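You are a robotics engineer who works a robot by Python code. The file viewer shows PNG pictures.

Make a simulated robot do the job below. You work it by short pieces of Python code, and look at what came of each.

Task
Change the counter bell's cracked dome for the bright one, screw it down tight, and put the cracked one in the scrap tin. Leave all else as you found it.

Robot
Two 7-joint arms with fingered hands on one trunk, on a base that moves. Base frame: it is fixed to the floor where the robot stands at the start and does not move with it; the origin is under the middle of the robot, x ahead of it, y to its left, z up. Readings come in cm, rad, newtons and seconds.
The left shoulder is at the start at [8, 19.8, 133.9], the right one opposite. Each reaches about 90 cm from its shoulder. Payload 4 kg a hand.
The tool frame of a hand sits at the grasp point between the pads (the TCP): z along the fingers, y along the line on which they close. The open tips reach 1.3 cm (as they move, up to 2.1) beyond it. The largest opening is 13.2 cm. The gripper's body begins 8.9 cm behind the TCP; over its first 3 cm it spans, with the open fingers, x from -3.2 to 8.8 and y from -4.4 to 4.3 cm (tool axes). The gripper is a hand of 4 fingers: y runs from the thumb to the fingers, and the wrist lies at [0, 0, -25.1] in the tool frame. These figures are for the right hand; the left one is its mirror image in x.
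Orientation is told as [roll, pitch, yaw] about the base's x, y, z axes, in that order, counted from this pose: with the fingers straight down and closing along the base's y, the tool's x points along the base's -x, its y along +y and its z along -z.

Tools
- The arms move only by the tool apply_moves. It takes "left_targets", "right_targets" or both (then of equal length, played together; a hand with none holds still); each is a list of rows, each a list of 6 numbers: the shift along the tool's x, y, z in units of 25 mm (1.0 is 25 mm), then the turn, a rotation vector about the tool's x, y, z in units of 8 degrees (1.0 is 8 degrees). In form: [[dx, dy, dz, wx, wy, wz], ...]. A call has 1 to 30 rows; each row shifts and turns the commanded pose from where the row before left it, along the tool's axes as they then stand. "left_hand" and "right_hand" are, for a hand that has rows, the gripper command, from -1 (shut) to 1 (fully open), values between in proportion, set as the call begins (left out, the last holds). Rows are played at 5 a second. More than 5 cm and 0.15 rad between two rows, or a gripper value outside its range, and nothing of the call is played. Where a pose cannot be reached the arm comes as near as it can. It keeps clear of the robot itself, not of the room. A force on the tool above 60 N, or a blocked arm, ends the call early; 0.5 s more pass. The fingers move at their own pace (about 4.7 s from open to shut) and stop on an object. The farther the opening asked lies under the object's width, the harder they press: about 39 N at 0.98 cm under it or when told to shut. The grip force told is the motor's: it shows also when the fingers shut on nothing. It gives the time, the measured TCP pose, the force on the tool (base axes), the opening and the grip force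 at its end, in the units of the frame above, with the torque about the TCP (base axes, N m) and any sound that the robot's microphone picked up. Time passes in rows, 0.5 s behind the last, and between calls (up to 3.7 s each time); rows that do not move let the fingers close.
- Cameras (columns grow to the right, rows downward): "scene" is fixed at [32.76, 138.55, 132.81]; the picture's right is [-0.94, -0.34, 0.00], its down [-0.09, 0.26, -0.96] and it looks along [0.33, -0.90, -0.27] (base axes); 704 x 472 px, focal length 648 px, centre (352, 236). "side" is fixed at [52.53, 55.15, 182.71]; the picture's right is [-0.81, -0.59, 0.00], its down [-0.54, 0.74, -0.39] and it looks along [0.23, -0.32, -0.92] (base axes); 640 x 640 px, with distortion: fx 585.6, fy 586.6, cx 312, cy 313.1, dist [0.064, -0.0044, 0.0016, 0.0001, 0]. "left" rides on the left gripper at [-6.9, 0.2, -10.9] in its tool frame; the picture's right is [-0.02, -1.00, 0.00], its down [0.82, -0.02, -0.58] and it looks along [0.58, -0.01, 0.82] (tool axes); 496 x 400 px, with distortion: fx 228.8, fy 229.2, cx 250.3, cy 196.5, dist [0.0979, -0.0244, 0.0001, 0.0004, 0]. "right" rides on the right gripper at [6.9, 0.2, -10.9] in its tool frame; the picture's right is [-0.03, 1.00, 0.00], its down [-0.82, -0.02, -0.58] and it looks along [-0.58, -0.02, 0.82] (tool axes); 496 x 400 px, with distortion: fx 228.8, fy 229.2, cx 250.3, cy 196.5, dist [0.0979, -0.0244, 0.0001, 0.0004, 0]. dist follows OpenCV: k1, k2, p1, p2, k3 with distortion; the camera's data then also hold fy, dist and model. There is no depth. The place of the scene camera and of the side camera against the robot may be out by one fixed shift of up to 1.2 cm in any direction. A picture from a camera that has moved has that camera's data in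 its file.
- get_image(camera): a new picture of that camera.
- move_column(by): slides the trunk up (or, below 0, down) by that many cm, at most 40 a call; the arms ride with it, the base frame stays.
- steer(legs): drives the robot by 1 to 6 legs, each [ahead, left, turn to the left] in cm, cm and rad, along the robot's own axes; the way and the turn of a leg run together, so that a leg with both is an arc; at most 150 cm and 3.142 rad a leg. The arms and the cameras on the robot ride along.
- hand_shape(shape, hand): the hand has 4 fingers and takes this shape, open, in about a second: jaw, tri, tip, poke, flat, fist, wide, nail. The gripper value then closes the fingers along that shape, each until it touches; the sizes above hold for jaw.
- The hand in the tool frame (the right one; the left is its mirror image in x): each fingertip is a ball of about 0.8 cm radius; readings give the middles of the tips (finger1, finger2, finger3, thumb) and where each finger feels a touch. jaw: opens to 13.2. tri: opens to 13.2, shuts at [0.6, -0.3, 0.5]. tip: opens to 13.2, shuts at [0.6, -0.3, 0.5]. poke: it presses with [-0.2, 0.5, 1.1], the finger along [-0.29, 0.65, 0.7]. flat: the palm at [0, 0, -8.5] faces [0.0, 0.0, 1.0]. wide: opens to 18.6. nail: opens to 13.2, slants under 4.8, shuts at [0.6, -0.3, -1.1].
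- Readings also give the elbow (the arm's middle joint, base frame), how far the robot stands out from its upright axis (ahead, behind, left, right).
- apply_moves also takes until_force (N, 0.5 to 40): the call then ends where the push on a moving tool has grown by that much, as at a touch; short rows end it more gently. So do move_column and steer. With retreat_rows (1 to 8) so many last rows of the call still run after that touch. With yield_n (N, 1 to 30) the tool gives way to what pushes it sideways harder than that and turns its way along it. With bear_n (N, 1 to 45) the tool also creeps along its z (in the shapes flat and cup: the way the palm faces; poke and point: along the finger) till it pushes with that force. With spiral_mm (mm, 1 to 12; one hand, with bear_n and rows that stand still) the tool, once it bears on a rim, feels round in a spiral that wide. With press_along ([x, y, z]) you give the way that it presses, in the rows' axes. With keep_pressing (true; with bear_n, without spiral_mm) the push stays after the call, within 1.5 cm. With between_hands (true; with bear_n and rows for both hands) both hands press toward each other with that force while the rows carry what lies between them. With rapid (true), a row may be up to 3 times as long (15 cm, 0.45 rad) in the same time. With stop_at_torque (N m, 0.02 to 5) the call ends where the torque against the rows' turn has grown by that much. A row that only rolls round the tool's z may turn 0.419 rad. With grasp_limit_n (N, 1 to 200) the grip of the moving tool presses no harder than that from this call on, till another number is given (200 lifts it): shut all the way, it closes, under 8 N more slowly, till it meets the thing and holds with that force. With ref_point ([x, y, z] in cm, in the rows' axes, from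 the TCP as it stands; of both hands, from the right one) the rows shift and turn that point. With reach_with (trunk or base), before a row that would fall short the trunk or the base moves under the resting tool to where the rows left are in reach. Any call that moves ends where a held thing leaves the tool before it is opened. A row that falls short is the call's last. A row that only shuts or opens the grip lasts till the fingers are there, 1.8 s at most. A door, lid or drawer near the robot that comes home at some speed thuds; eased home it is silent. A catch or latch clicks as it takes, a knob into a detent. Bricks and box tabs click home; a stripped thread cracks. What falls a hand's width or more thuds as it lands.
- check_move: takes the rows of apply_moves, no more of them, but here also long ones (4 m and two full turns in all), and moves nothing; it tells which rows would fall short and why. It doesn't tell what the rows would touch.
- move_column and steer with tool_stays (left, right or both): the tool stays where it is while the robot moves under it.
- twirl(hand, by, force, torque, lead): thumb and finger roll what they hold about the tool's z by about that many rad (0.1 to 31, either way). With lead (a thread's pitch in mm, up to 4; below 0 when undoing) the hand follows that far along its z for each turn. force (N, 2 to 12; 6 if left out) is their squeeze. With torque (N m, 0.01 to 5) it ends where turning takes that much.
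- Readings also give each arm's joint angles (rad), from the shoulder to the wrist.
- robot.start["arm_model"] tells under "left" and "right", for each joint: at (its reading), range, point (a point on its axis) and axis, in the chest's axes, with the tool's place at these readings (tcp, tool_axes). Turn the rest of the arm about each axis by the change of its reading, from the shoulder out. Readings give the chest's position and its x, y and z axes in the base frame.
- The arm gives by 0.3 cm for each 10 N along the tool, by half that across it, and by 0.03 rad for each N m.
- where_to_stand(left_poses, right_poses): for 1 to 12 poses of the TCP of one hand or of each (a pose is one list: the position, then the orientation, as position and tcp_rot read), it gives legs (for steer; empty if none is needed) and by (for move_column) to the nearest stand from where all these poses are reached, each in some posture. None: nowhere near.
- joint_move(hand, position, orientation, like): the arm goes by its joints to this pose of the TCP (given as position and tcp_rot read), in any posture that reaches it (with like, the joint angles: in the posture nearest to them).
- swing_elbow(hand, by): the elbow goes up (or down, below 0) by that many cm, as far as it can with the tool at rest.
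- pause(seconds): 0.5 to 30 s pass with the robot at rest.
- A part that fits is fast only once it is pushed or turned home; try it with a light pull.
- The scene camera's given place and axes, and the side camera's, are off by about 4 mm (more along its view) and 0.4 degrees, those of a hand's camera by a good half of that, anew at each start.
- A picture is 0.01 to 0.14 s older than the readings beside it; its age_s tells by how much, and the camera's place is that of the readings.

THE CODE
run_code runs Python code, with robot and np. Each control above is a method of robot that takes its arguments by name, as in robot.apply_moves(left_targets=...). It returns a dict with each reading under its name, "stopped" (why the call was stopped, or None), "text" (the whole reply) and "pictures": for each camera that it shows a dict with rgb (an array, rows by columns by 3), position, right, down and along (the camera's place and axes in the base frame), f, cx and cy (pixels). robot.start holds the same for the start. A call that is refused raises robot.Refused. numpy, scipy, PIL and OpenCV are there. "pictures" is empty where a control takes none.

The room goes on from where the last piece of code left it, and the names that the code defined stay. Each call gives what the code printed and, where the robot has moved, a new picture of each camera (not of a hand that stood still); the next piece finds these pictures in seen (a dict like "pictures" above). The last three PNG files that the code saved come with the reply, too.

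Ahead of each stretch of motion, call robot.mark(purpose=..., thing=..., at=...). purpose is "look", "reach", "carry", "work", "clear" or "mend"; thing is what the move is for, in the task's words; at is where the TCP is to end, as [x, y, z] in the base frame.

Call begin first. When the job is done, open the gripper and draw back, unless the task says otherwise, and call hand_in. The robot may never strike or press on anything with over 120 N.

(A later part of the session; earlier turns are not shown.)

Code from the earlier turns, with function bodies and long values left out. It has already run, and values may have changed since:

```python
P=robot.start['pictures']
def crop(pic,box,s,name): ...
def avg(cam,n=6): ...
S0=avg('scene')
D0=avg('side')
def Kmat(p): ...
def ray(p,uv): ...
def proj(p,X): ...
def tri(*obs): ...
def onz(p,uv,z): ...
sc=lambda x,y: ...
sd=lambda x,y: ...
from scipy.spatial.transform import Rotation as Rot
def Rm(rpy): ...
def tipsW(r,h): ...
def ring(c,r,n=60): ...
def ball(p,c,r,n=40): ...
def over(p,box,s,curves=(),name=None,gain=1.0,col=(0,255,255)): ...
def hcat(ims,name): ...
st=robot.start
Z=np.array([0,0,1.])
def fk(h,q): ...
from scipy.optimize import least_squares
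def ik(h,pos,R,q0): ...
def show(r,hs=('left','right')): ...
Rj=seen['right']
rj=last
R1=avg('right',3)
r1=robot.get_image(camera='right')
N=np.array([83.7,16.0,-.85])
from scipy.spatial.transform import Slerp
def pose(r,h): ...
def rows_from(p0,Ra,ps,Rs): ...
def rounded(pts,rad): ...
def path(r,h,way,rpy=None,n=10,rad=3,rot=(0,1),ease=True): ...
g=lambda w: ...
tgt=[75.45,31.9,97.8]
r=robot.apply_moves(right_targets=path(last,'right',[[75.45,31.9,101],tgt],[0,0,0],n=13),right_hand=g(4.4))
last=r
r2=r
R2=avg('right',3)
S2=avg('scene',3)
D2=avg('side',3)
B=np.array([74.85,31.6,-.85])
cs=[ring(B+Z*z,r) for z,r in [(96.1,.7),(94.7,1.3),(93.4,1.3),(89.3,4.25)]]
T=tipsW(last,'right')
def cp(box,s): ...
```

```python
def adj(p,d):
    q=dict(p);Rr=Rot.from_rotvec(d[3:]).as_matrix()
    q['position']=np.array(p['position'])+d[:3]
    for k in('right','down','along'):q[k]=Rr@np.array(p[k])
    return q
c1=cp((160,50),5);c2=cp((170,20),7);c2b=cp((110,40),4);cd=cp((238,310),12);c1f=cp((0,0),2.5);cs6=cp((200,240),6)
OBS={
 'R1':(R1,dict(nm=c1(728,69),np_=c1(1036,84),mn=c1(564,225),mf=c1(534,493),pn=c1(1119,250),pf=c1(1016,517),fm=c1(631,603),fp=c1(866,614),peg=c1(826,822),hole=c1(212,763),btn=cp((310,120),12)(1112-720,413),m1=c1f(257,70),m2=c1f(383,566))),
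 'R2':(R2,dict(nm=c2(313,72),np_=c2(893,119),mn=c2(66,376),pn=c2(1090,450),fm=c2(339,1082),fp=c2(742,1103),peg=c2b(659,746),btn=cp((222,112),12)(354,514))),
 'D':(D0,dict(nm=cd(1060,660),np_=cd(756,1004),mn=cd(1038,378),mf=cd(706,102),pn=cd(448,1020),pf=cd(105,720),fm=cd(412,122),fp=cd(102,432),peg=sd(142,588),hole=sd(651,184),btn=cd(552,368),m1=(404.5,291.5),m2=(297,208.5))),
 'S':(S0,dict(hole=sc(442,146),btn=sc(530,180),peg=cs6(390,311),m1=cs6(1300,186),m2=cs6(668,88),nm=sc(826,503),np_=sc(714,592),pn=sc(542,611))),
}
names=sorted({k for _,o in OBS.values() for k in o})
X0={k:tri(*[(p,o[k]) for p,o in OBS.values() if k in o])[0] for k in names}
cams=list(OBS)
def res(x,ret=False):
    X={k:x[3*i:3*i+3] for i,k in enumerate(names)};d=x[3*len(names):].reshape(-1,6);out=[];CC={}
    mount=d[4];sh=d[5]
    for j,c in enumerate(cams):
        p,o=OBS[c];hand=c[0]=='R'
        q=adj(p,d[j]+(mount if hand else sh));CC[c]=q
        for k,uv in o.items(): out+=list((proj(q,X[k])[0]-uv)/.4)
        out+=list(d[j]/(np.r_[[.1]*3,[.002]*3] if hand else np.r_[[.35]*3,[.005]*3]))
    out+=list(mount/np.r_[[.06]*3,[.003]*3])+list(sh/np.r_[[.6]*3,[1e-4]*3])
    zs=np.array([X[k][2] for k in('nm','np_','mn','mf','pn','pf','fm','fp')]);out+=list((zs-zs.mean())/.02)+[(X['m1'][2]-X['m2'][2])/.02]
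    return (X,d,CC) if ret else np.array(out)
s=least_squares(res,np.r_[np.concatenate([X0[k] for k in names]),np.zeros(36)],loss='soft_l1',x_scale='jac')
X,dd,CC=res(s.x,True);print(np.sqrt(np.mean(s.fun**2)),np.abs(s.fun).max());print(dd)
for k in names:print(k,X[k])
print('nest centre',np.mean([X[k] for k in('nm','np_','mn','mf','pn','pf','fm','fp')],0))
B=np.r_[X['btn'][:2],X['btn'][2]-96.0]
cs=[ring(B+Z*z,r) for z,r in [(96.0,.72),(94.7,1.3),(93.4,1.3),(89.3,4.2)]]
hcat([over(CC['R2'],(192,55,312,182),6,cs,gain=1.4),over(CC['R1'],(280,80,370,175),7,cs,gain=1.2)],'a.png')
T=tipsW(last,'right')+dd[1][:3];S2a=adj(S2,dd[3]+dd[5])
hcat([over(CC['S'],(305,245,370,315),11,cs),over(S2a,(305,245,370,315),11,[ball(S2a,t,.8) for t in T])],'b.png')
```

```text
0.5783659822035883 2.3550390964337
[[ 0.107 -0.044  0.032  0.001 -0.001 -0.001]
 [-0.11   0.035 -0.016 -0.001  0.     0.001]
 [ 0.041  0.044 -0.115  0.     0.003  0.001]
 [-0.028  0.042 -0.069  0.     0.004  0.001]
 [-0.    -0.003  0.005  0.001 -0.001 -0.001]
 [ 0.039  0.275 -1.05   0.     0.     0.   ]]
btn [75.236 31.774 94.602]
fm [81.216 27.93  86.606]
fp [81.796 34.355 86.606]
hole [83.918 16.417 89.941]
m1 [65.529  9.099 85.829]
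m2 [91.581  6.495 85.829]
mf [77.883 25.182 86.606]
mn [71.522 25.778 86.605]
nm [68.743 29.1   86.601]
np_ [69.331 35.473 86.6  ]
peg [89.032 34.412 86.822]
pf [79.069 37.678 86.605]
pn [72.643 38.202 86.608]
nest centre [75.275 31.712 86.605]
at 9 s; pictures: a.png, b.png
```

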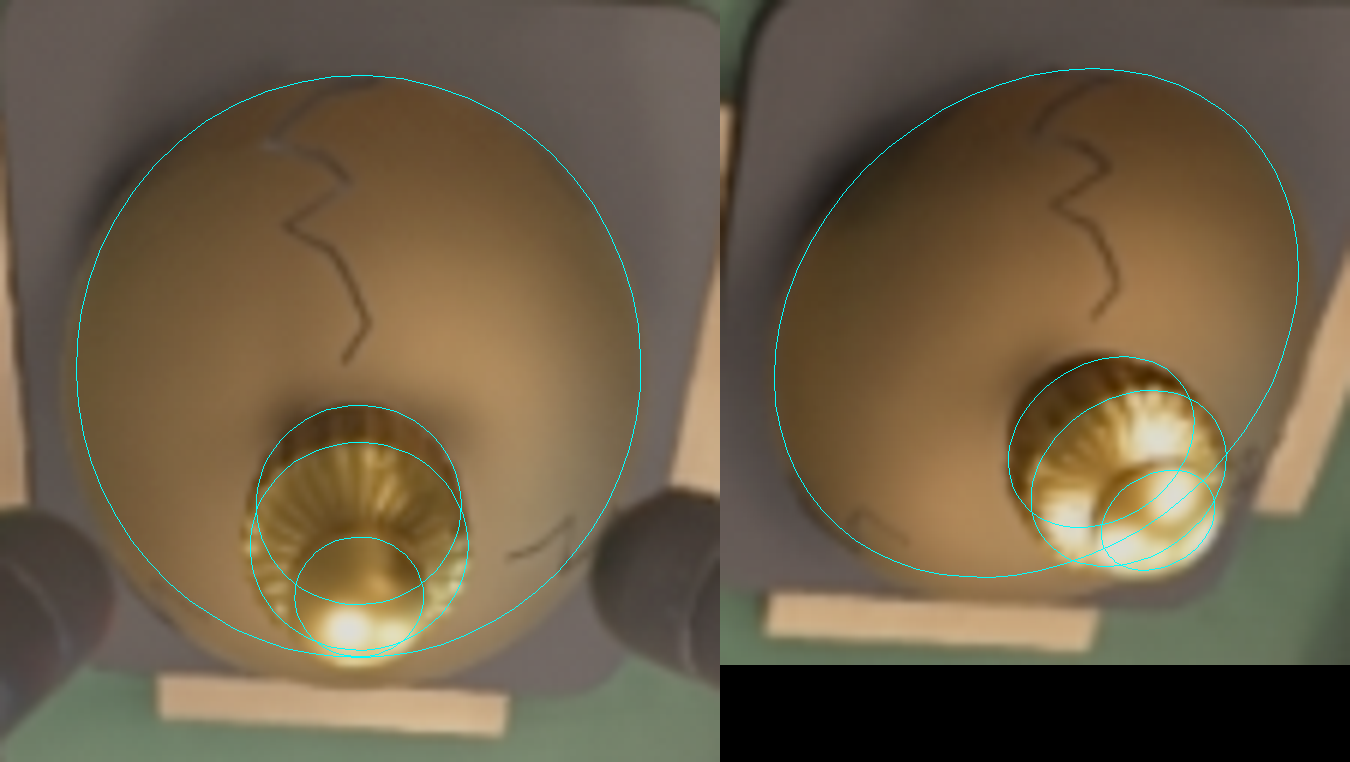

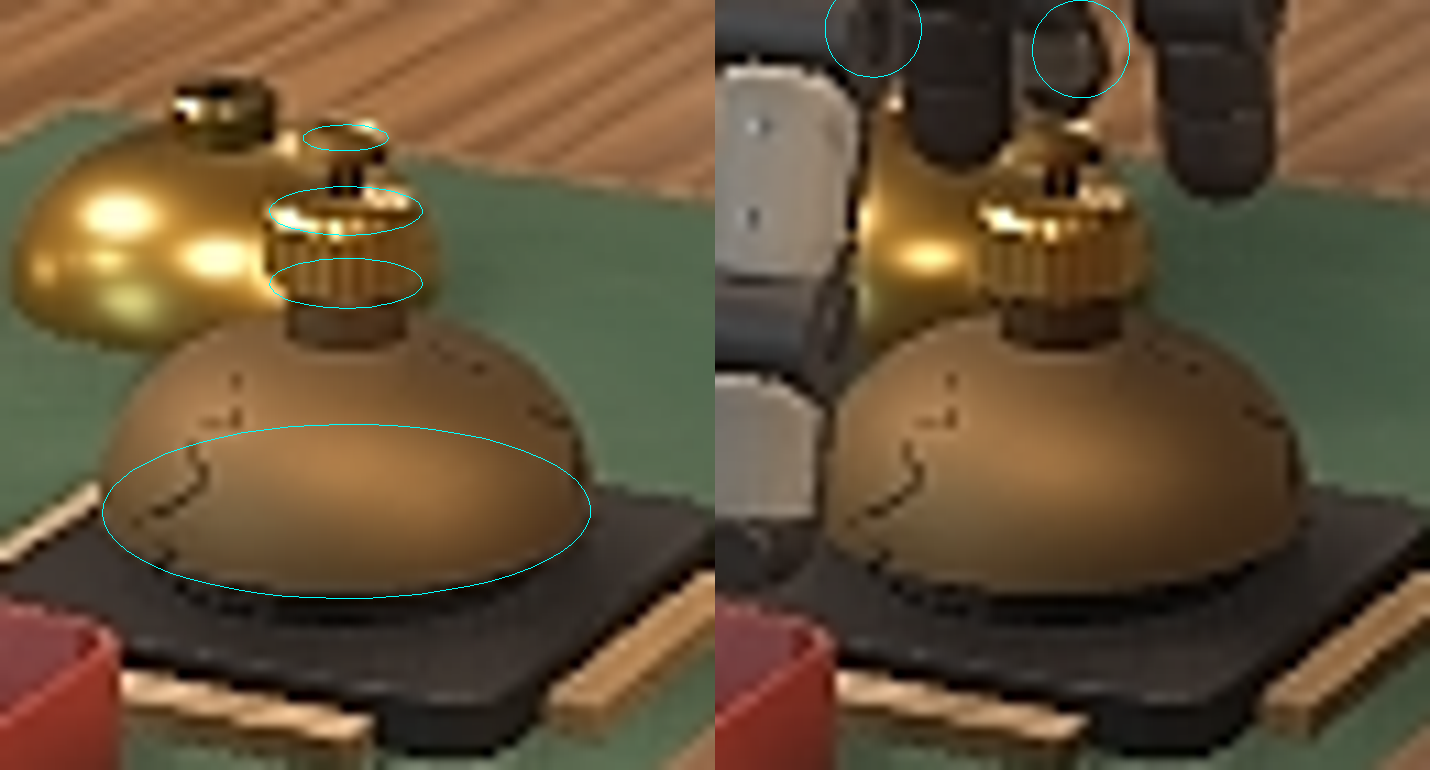

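```python
XN=dict(X);dS=dd[3]+dd[5];dD=dd[2]+dd[5]
tgt=[75.30,31.72,93.27]
robot.mark(purpose='reach',thing="the counter bell's cap nut",at=tgt)
rows=path(last,'right',[tgt],[0,0,-1.5],n=15)
print(robot.check_move(right_targets=rows)['text'])
r=robot.apply_moves(right_targets=rows,right_hand=g(2.6));last=r;show(r,['right']);r3=r
R3=avg('right',3);S3=adj(avg('scene',3),dS)
BC=np.array([75.25,31.75,0])
def bellcs(dz=0): return [ring(BC+Z*z,r) for z,r in [(94.6+dz,.75),(93.3+dz,1.35),(92.0+dz,1.35),(87.9,4.25)]]
T=tipsW(last,'right')
over(R3,(130,50,370,290),4.5,bellcs()+[ball(R3,t,.8) for t in T],'a.png',gain=1.5)
over(S3,(295,220,385,315),10,[ball(S3,t,.8) for t in T],'b.png',gain=1.3)
```

```text
every row is in reach
right fingertips at the last pose, as now bent (base frame): [[78.0, 33.8, 92.7], [78.3, 30.2, 92.7], [72.3, 29.8, 92.7], [72.0, 33.4, 92.8]]
time_s: 12.1
right_position: [75.0, 31.8, 93.28]
right_tcp_rot: [0.0, -0.001, -1.503]
right_ft_force: [-0.3, -0.4, 0.8]
right_wrist_torque: [0.01, 0.0, 0.03]
right_opening: 2.59
right_grasp_force: 0.1
right_shape: tip
right_fingertips: [[1.76, 2.13, 0.45], [-1.81, 2.12, 0.56], [-1.81, -2.1, 0.63], [1.8, -2.12, 0.48]]
right_joint angles: [-0.56, 0.173, 0.628, 1.103, 2.199, 2.443, 2.691]
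right_elbow: [49.64, 15.91, 111.83]
right joints allow a turn about the tool's z of: [0.349, -5.934]
robot x, y, heading: [26.69, 26.17, -0.003]
chest position: [27.02, 26.4, 137.64]
right std 3.0322650037581687
scene std 0.5361908609561756
at 12 s; pictures: scene, right, side, a.png, b.png
```

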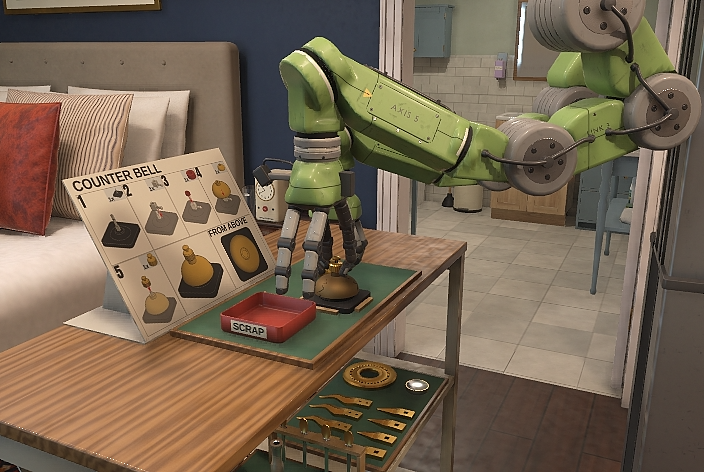

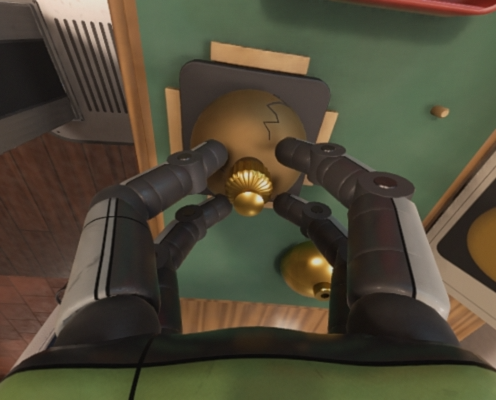

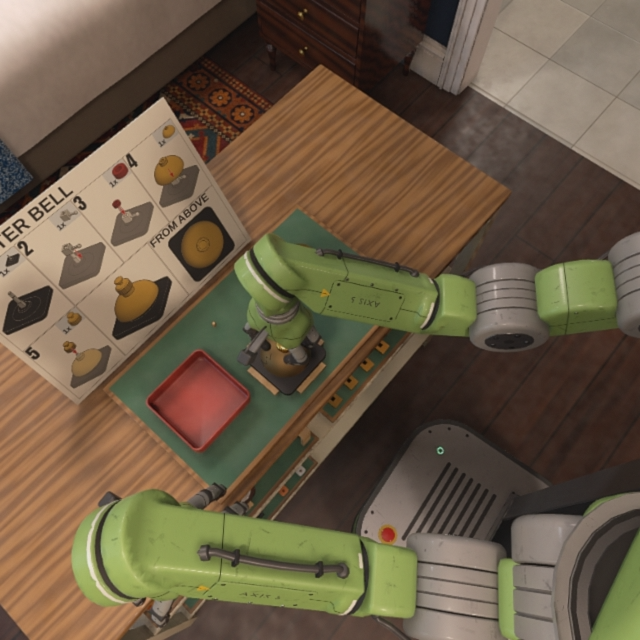

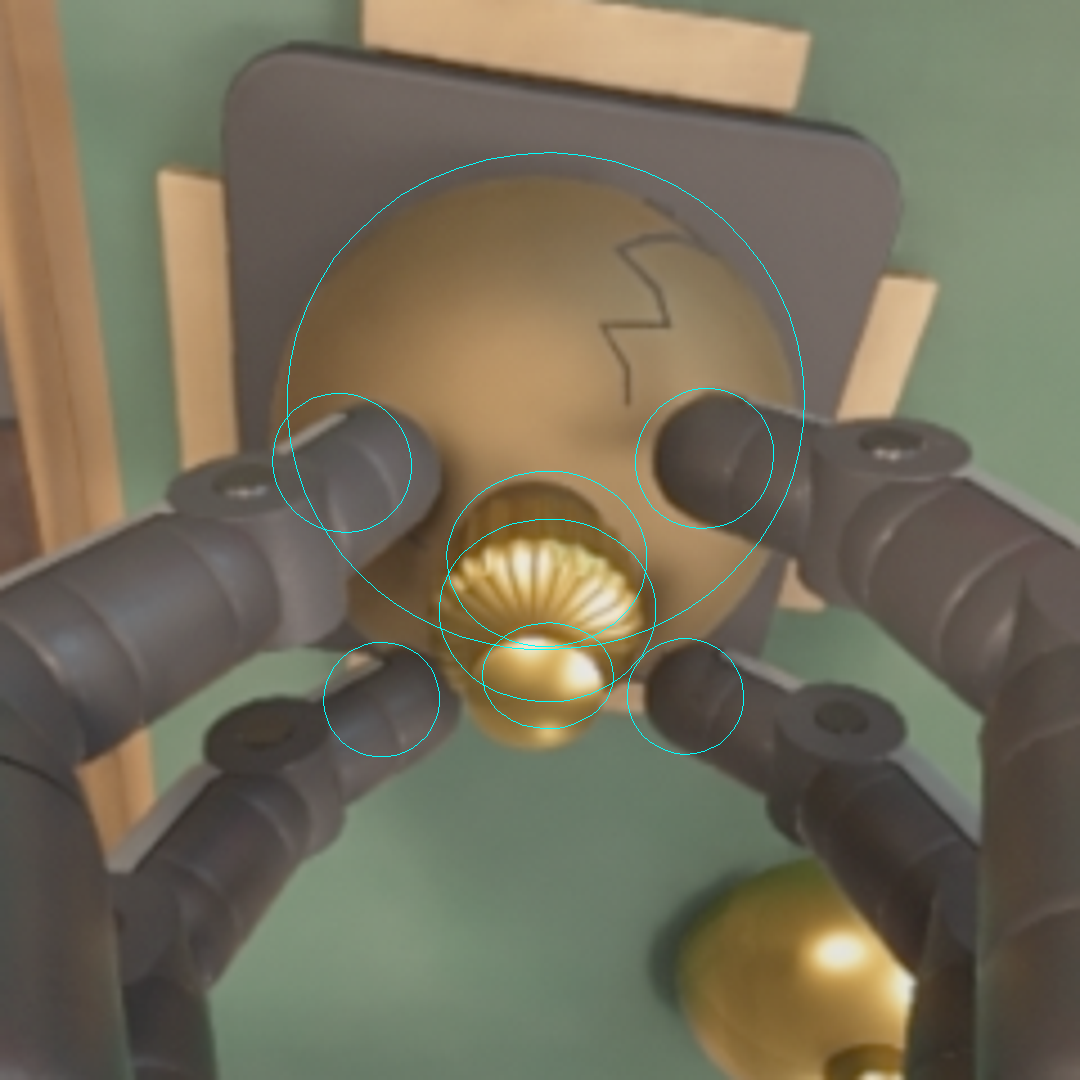

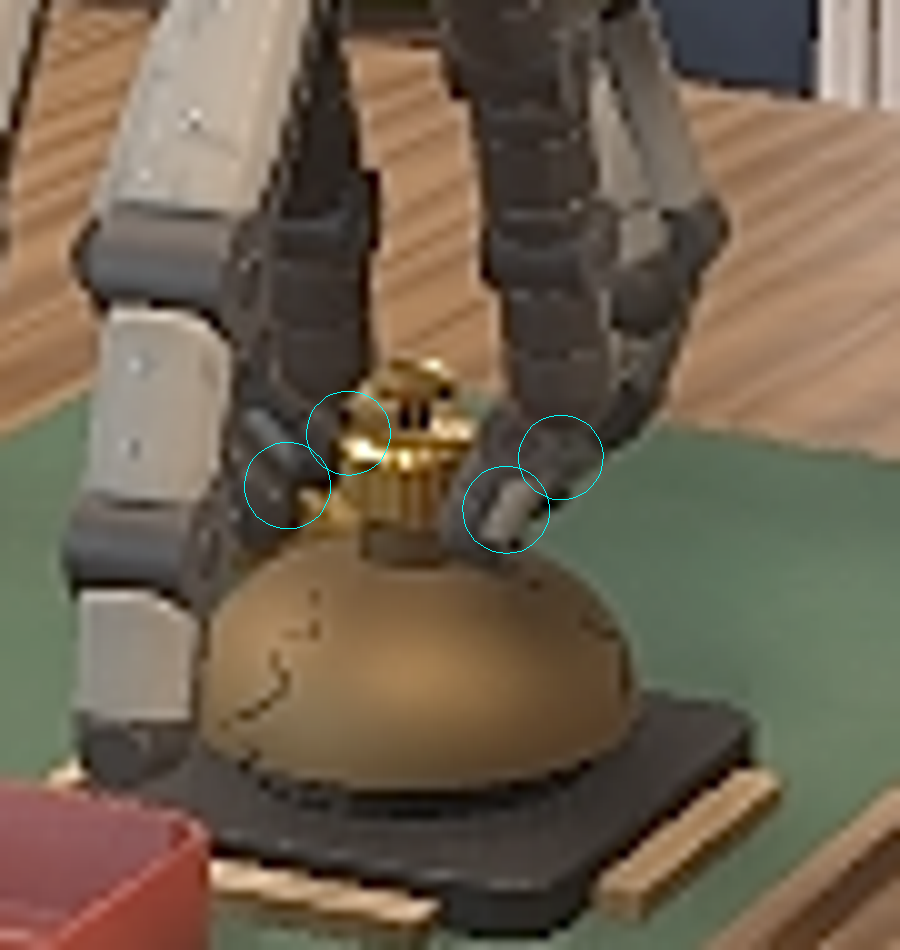

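```python
def camtool(p,r,h):
    p0,R=pose(r,h);q=dict(p);q['position']=R.T@(np.array(p['position'])-p0)
    for k in('right','down','along'):q[k]=R.T@np.array(p[k])
    return q
for p,rr in((P['right'],st),(Rj,rj),(R2,r2),(R3,r3),(seen['right'],r3)):
    q=camtool(p,rr,'right');print(q['position'],q['right'],q['along'])
print(r3['pictures'].keys())
MT={h:camtool(P[h],st,h) for h in('left','right')}
def tc(p,h):
    q=dict(MT[h]);q['rgb']=p['rgb'];return q
def pnp(p,obs):
    f=lambda d: np.r_[np.concatenate([(proj(adj(p,d),XN[k] if isinstance(k,str) else k)[0]-uv)/.4 for k,uv in obs]),d[:3]/1.0,d[3:]/.003]
    s=least_squares(f,np.zeros(6));print('pnp',s.x,np.abs(s.fun).max());return adj(p,s.x)
def toolfromcam(q,h):
    m=MT[h];R=np.array([q['right'],q['down'],q['along']]).T@np.array([m['right'],m['down'],m['along']])
    return q['position']-R@m['position'],R
c3=cp((130,50),4.5)
q=pnp(R3,[('pf',c3(811,33)),('np_',c3(157,173)),('fp',c3(939,283)),('btn',c3(538,692)),('peg',(444,112)),('hole',(325,294))])
p0,R=toolfromcam(q,'right');print(p0,R.T@(BC+Z*92.65-p0))
t3=tc(R3,'right');t2=tc(R2,'right')
hcat([over(t3,(190,125,315,235),6,[ball(t3,t,.8) for t in r3['right_fingertips']]+[ring([0,0,z],rr) for z,rr in((1.25,1.35),(-.05,1.35),(-1.35,.75))],gain=1.5),over(t2,(170,125,335,235),5,[ball(t2,t,.8) for t in r2['right_fingertips']],gain=1.5)],'a.png')
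```

```text
[  7.011   0.087 -10.913] [-0.028  1.    -0.   ] [-0.578 -0.016  0.816]
[  7.052   0.271 -10.936] [-0.024  1.     0.001] [-0.577 -0.015  0.816]
[  6.901   0.141 -10.973] [-0.026  1.    -0.001] [-0.579 -0.014  0.815]
[  6.911   0.36  -10.857] [-0.025  1.    -0.001] [-0.578 -0.013  0.816]
[  6.911   0.36  -10.857] [-0.025  1.    -0.001] [-0.578 -0.013  0.816]
dict_keys([])
pnp [ 0.122  0.318  0.096 -0.001 -0.005 -0.006] 2.4324141498860286
[75.454 32.03  93.326] [-0.265 -0.227  0.675]
at 12 s; pictures: a.png
```

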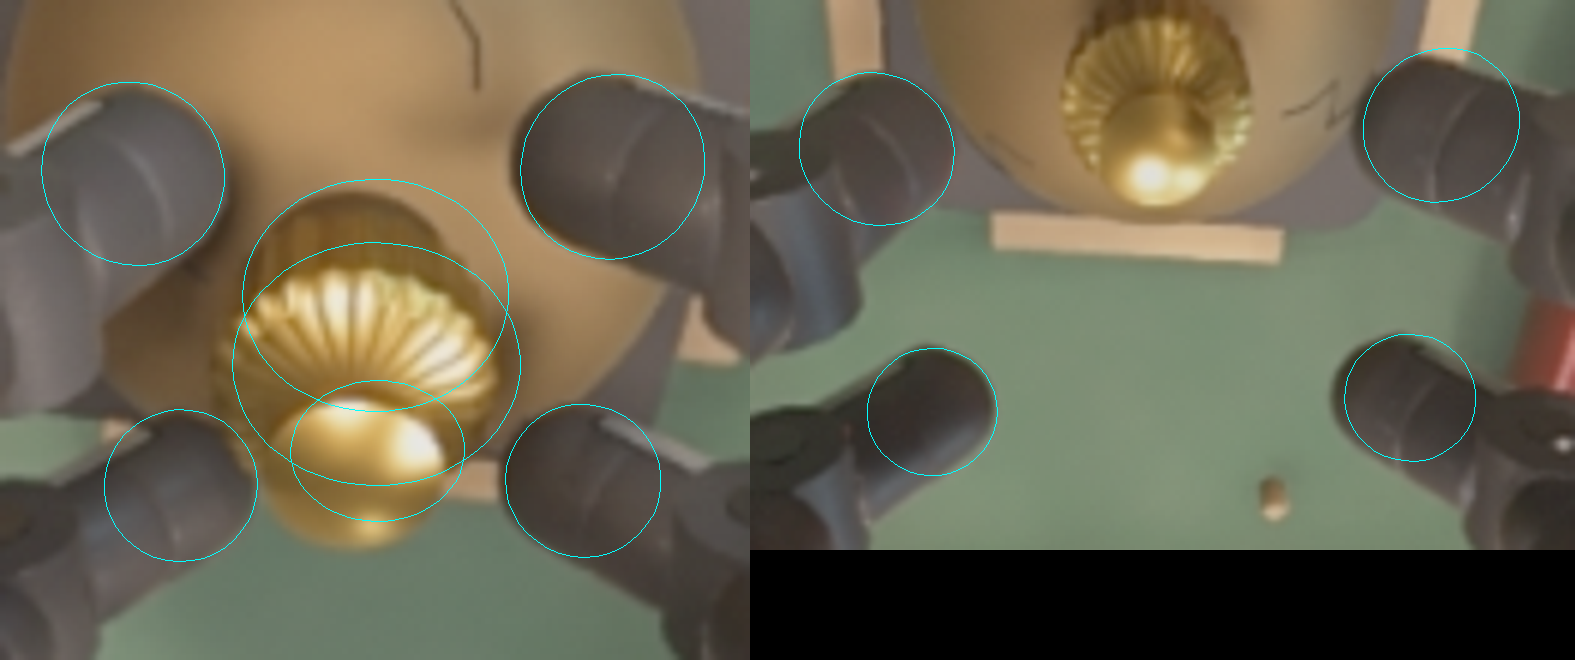

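```python
MT['right']['position']=MT['right']['position']+np.array([0,.04,0])
def row(d=(0,0,0),w=(0,0,0)): return [float(x) for x in np.r_[np.array(d)/2.5,np.degrees(w)/8]]
ZR=row()
robot.mark(purpose='reach',thing="the counter bell's cap nut",at=[75.25,31.75,93.3])
r=robot.apply_moves(right_targets=[row((-.135,-.09,0))]*2+[ZR]*6,right_hand=-1,grasp_limit_n=18);last=r;show(r,['right']);r4=r
def look(h,name='a.png',box=(130,50,370,290),s=4.5,cs=()):
    p=avg(h,2);t=tc(p,h);over(t,box,s,[ball(t,x,.8) for x in last[h+'_fingertips']]+list(cs),name,gain=1.5);return p
nutcs=[ring([0,0,z],rr) for z,rr in((1.3,1.35),(0,1.35),(-1.3,.75))]
R4=look('right',cs=nutcs)
```

```text
time_s: 13.8
right_position: [74.95, 31.64, 93.37]
right_tcp_rot: [0.001, 0.001, -1.499]
right_ft_force: [0.3, 3.8, -0.3]
right_mean force: [0.05, 1.85, 0.21]
right_wrist_torque: [0.02, 0.0, -0.04]
right_opening: 0.0
right_grasp_force: 18.5
right_shape: tip
right_fingertips: [[1.82, 0.6, 0.33], [-1.79, 0.47, 0.4], [-1.79, -0.35, 0.49], [1.9, -0.49, 0.29]]
right_joint angles: [-0.559, 0.152, 0.642, 1.107, 2.206, 2.436, 2.691]
right_elbow: [49.06, 15.65, 111.98]
right joints allow a turn about the tool's z of: [0.349, -5.934]
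robot x, y, heading: [26.69, 26.18, -0.003]
chest position: [27.0, 26.59, 137.9]
right std 0.4807199260752688
at 14 s; pictures: scene, right, side, a.png
```

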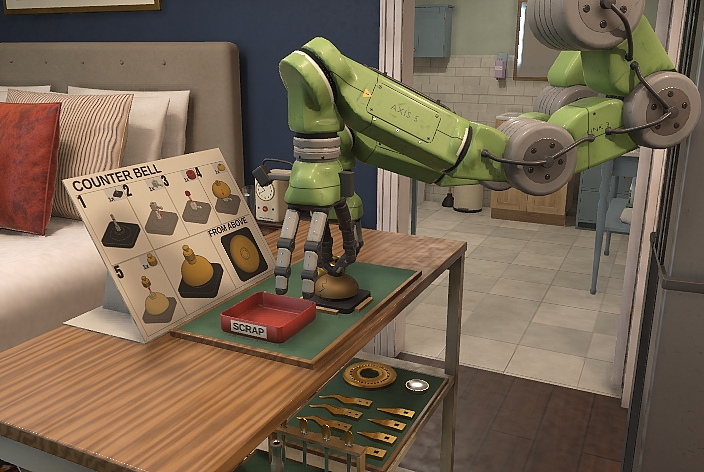

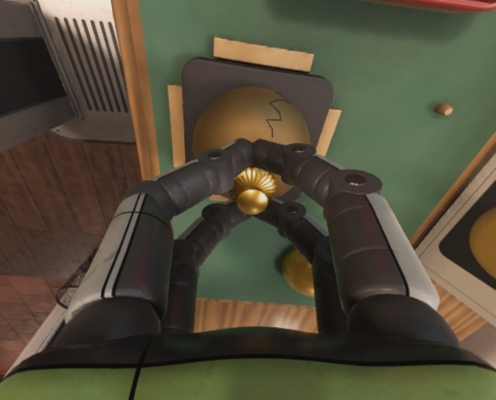

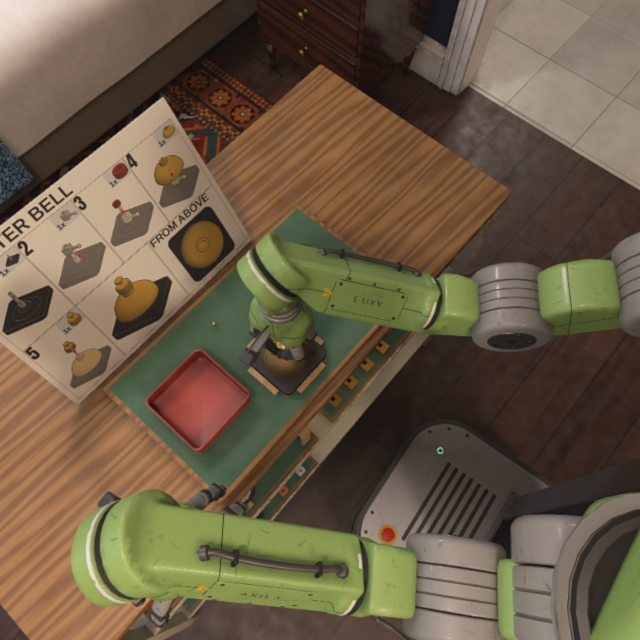

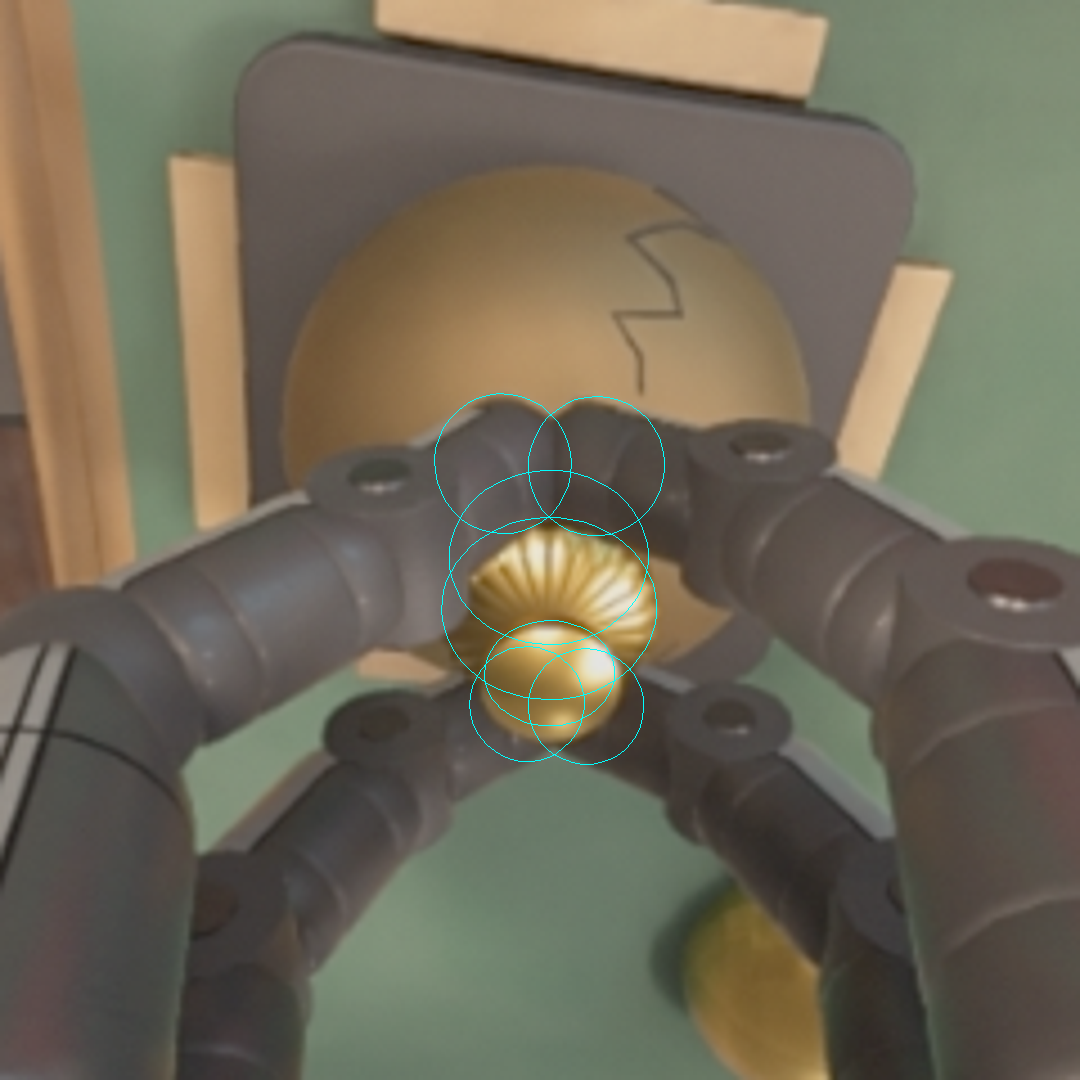

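```python
print(r.keys())
robot.mark(purpose='work',thing="the counter bell's cap nut",at=[75.25,31.75,93.4])
r=robot.apply_moves(right_targets=[row((.01,0,-.004),(0,0,-.12))]*4);last=r;show(r,['right']);r5=r
R5=look('right',cs=nutcs)
hcat([over(p,(215,140,290,225),9,[],gain=1.3) for p in(R4,R5)],'b.png')
```

```text
dict_keys(['stopped', 'text', 'time_s', 'left_position', 'left_tcp_rot', 'left_ft_force', 'left_mean force', 'left_wrist_torque', 'left_opening', 'left_grasp_force', 'left_shape', 'left_fingertips', 'left_joint angles', 'left_elbow', 'right_position', 'right_tcp_rot', 'right_ft_force', 'right_mean force', 'right_wrist_torque', 'right_opening', 'right_grasp_force', 'right_shape', 'right_fingertips', 'right_joint angles', 'right_elbow', "right joints allow a turn about the tool's z of", 'trunk travel left (down, up)', 'robot x, y, heading', 'stands out', 'chest position', 'chest axes', 'pictures'])
time_s: 15.1
right_position: [74.95, 31.64, 93.38]
right_tcp_rot: [0.002, -0.001, -1.015]
right_ft_force: [0.0, 3.3, -0.3]
right_wrist_torque: [0.05, 0.01, -0.03]
right_opening: 0.0
right_grasp_force: 17.7
right_shape: tip
right_fingertips: [[1.82, 0.6, 0.33], [-1.8, 0.56, 0.43], [-1.79, -0.35, 0.49], [1.88, -0.44, 0.38]]
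right_joint angles: [-0.559, 0.124, 0.705, 1.058, 2.227, 2.405, 2.231]
right_elbow: [49.12, 15.62, 112.56]
right joints allow a turn about the tool's z of: [0.873, -5.411]
robot x, y, heading: [26.69, 26.17, -0.003]
chest position: [27.0, 26.57, 137.9]
right std 4.529779905913978
at 15 s; pictures: scene, right, side, a.png, b.png
```

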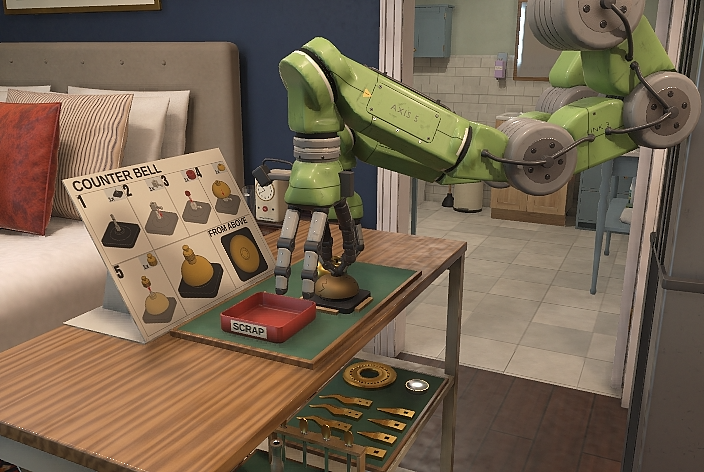

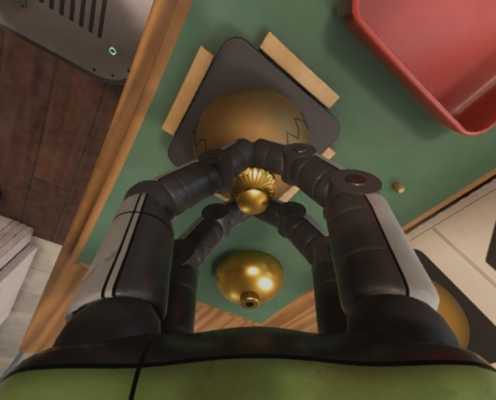

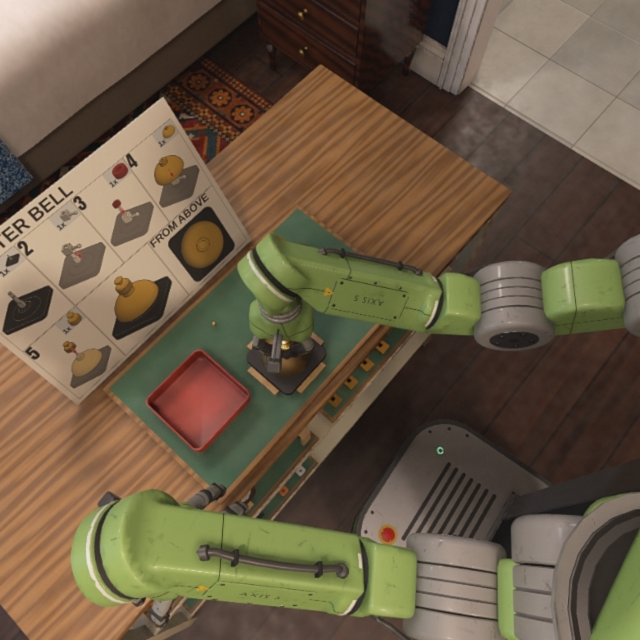

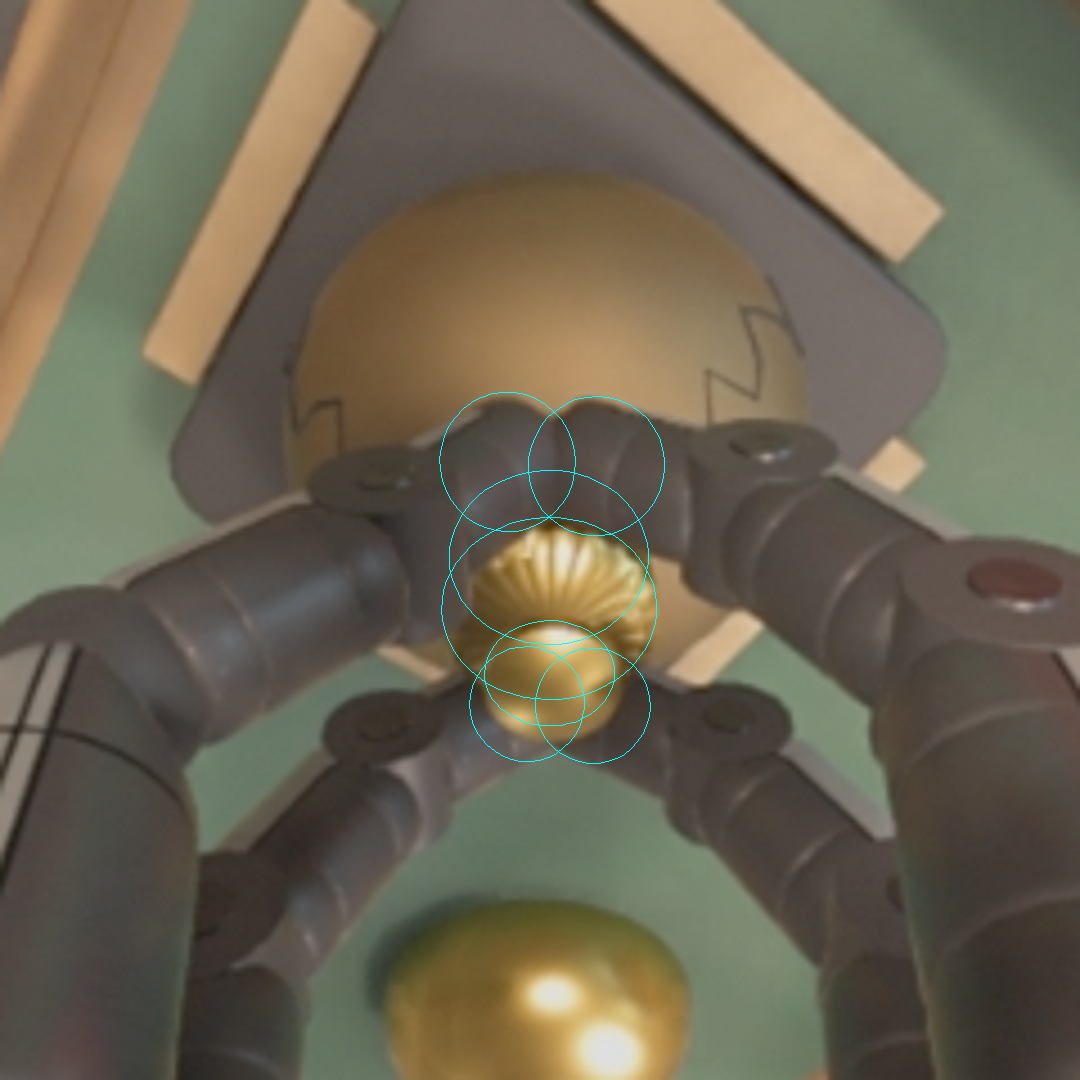

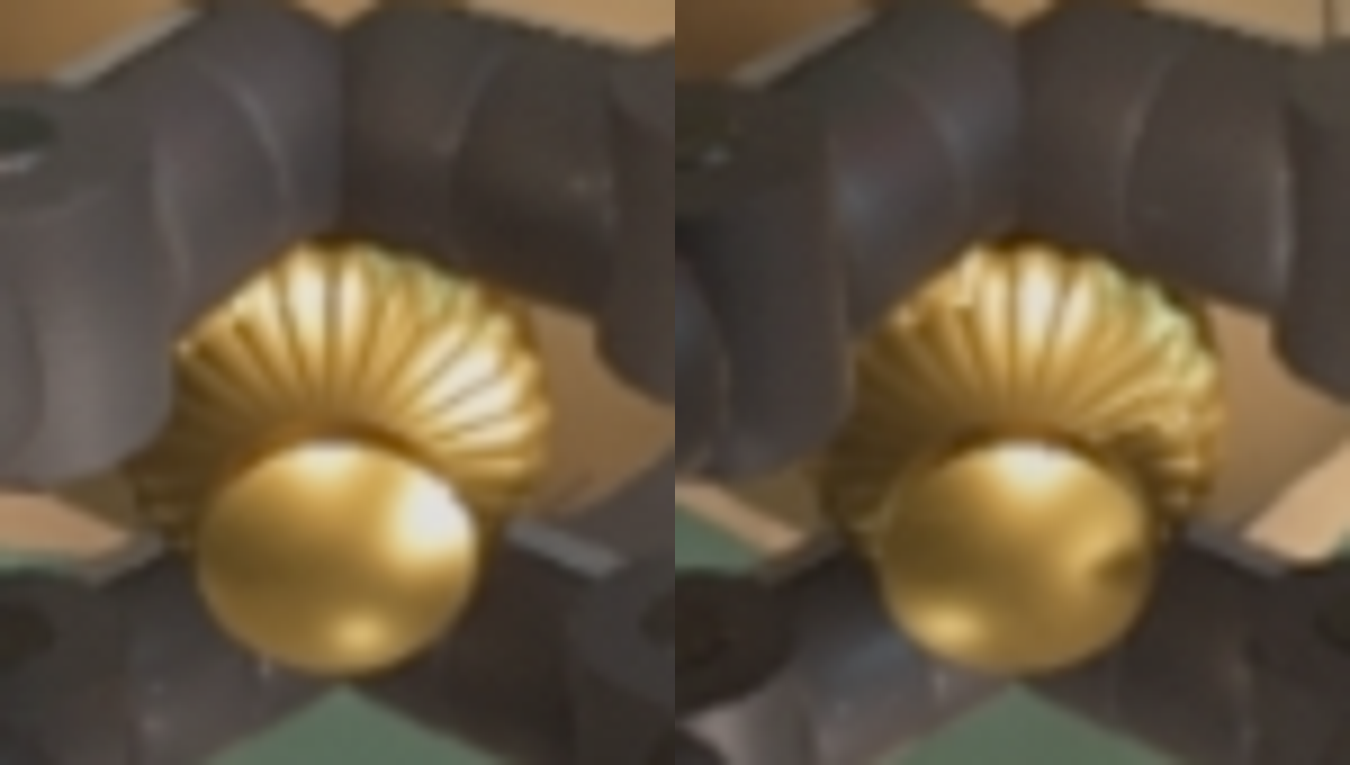

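```python
from scipy.ndimage import map_coordinates,gaussian_filter1d
def knurl(p,c=(-.05,.02,-.1)):
    t=tc(p,'right');a=np.radians(np.arange(-60,75,.5));gr=p['rgb'].astype(float).mean(2);sig=0
    for rr in(.85,.95,1.05,1.15):
        uv=proj(t,np.array(c)+np.c_[rr*np.cos(a),rr*np.sin(a),0*a]);v=np.log(map_coordinates(gr,[uv[:,1],uv[:,0]],order=3));sig=sig+v-gaussian_filter1d(v,14)
    ns=np.arange(18,48);F=np.array([(sig*np.hanning(len(a))*np.exp(-1j*n*a)).sum() for n in ns]);i=np.abs(F).argmax()
    return int(ns[i]),round(float(np.angle(F[i])),2),round(float(abs(F[i])),1)
print(knurl(R4),knurl(R5))
r=robot.apply_moves(right_targets=[row((0,0,-.008),(0,0,-.3))]*5);last=r;show(r,['right']);r6=r
R6=look('right',cs=nutcs);print(knurl(R6))
hcat([over(p,(215,140,290,225),9,[],gain=1.3) for p in(R5,R6)],'b.png')
```

```text
(20, -3.05, 41.7) (22, 2.46, 36.2)
time_s: 16.6
right_position: [74.99, 31.63, 93.41]
right_tcp_rot: [0.003, 0.0, 0.481]
right_ft_force: [-0.4, 2.0, 1.0]
right_wrist_torque: [0.02, -0.01, 0.0]
right_opening: 0.0
right_grasp_force: 16.2
right_shape: tip
right_fingertips: [[1.82, 0.6, 0.33], [-1.8, 0.56, 0.43], [-1.79, -0.35, 0.49], [1.88, -0.44, 0.38]]
right_joint angles: [-0.557, 0.059, 0.894, 0.878, 2.299, 2.307, 0.799]
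right_elbow: [48.53, 15.3, 114.36]
right joints allow a turn about the tool's z of: [2.269, -4.014]
robot x, y, heading: [26.69, 26.17, -0.003]
chest position: [27.0, 26.56, 137.9]
right std 0.5662777217741936
(22, 0.45, 32.4)
at 17 s; pictures: scene, right, side, a.png, b.png
```

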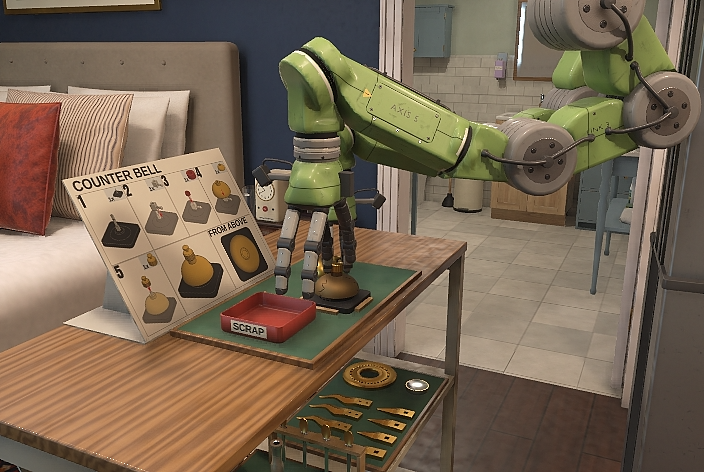

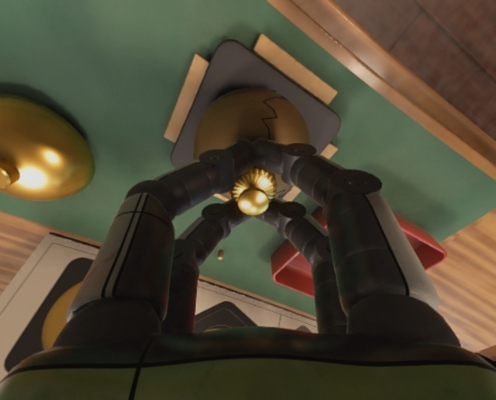

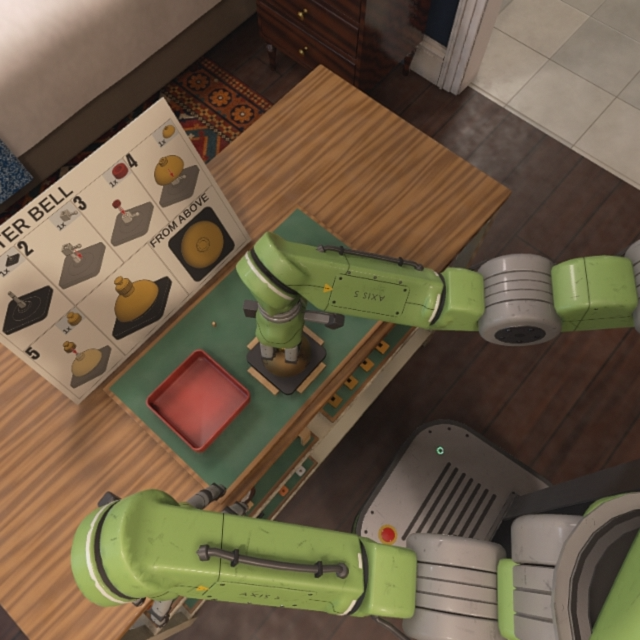

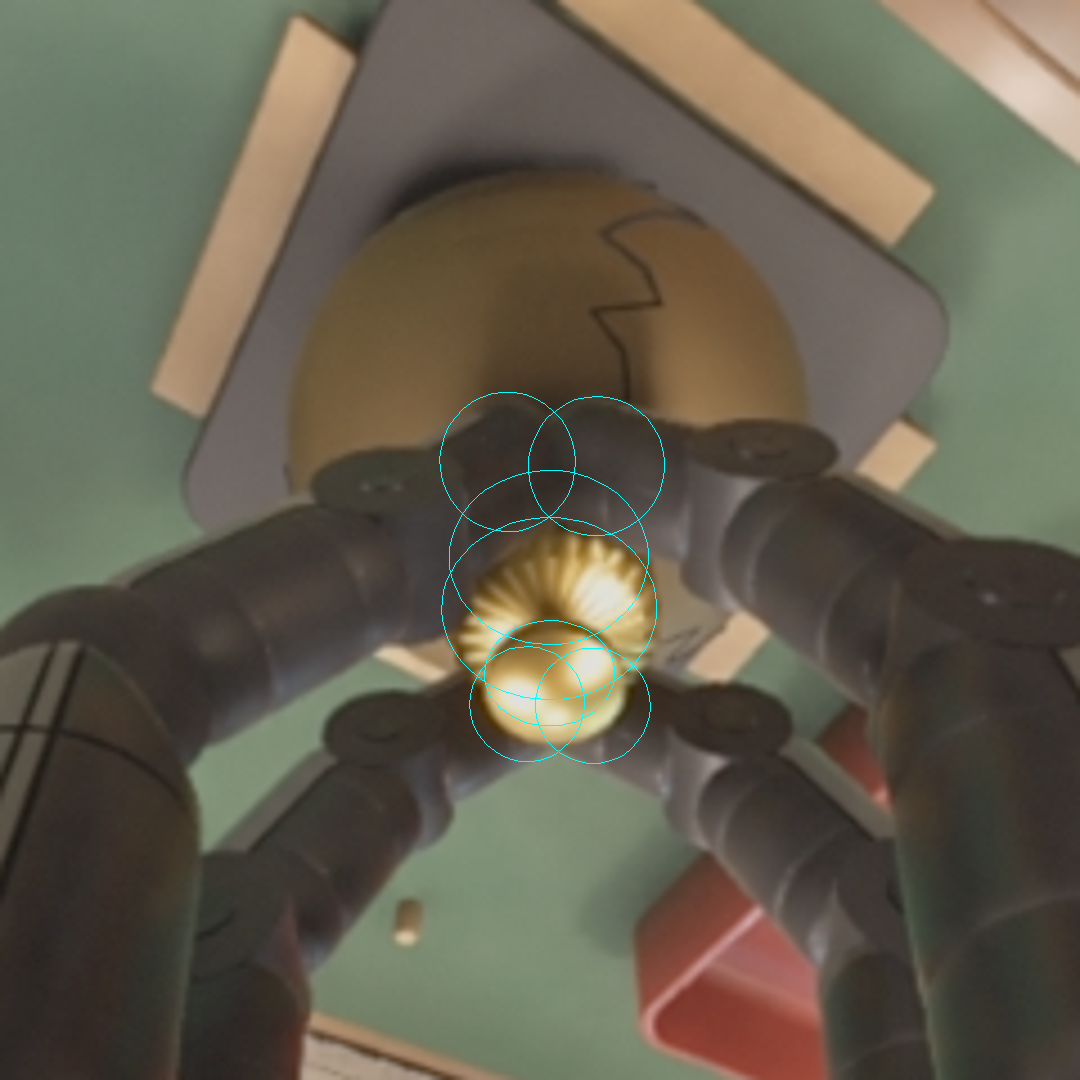

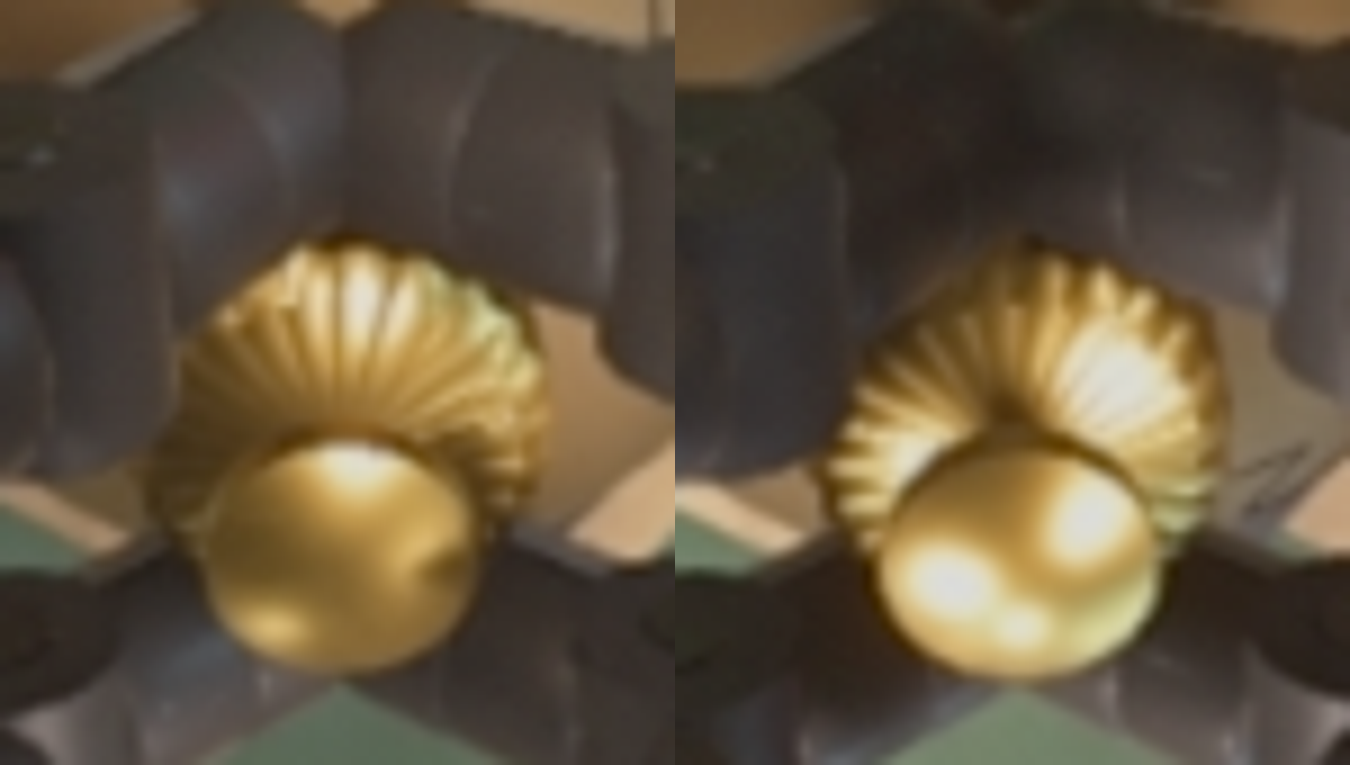

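```python
r=robot.apply_moves(right_targets=[row((0,0,-.012),(0,0,-.37))]*10+[ZR]*2);last=r;show(r,['right']);r7=r
turned=.48+1.5+3.7
R7=look('right',cs=nutcs);print(knurl(R7));S7=adj(avg('scene',3),dS)
hcat([over(p,(215,140,290,225),9,[],gain=1.3) for p in(R4,R7)],'b.png')
hcat([over(p,(322,250,352,285),16,bellcs()[:3],gain=1.3) for p in(S2a,S3,S7)],'c.png')
```

```text
time_s: 19.5
right_position: [74.98, 31.6, 93.38]
right_tcp_rot: [0.003, 0.006, -2.099]
right_ft_force: [0.9, 2.1, -0.5]
right_mean force: [0.77, 2.01, -0.55]
right_wrist_torque: [0.01, -0.02, -0.02]
right_opening: 0.0
right_grasp_force: 18.0
right_shape: tip
right_fingertips: [[1.79, 0.4, 0.39], [-1.81, 0.47, 0.41], [-1.79, -0.52, 0.53], [1.83, -0.25, 0.28]]
right_joint angles: [-0.557, -0.047, 1.309, 0.403, 2.461, 2.037, -2.738]
right_elbow: [48.61, 15.12, 119.52]
right joints allow a turn about the tool's z of: [6.109, -0.349]
robot x, y, heading: [26.7, 26.17, -0.003]
chest position: [27.0, 26.56, 137.9]
right std 1.0825033602150538
(25, -2.78, 28.7)
scene std 0.5360920460222103
at 19 s; pictures: scene, right, side, a.png, b.png, c.png
```

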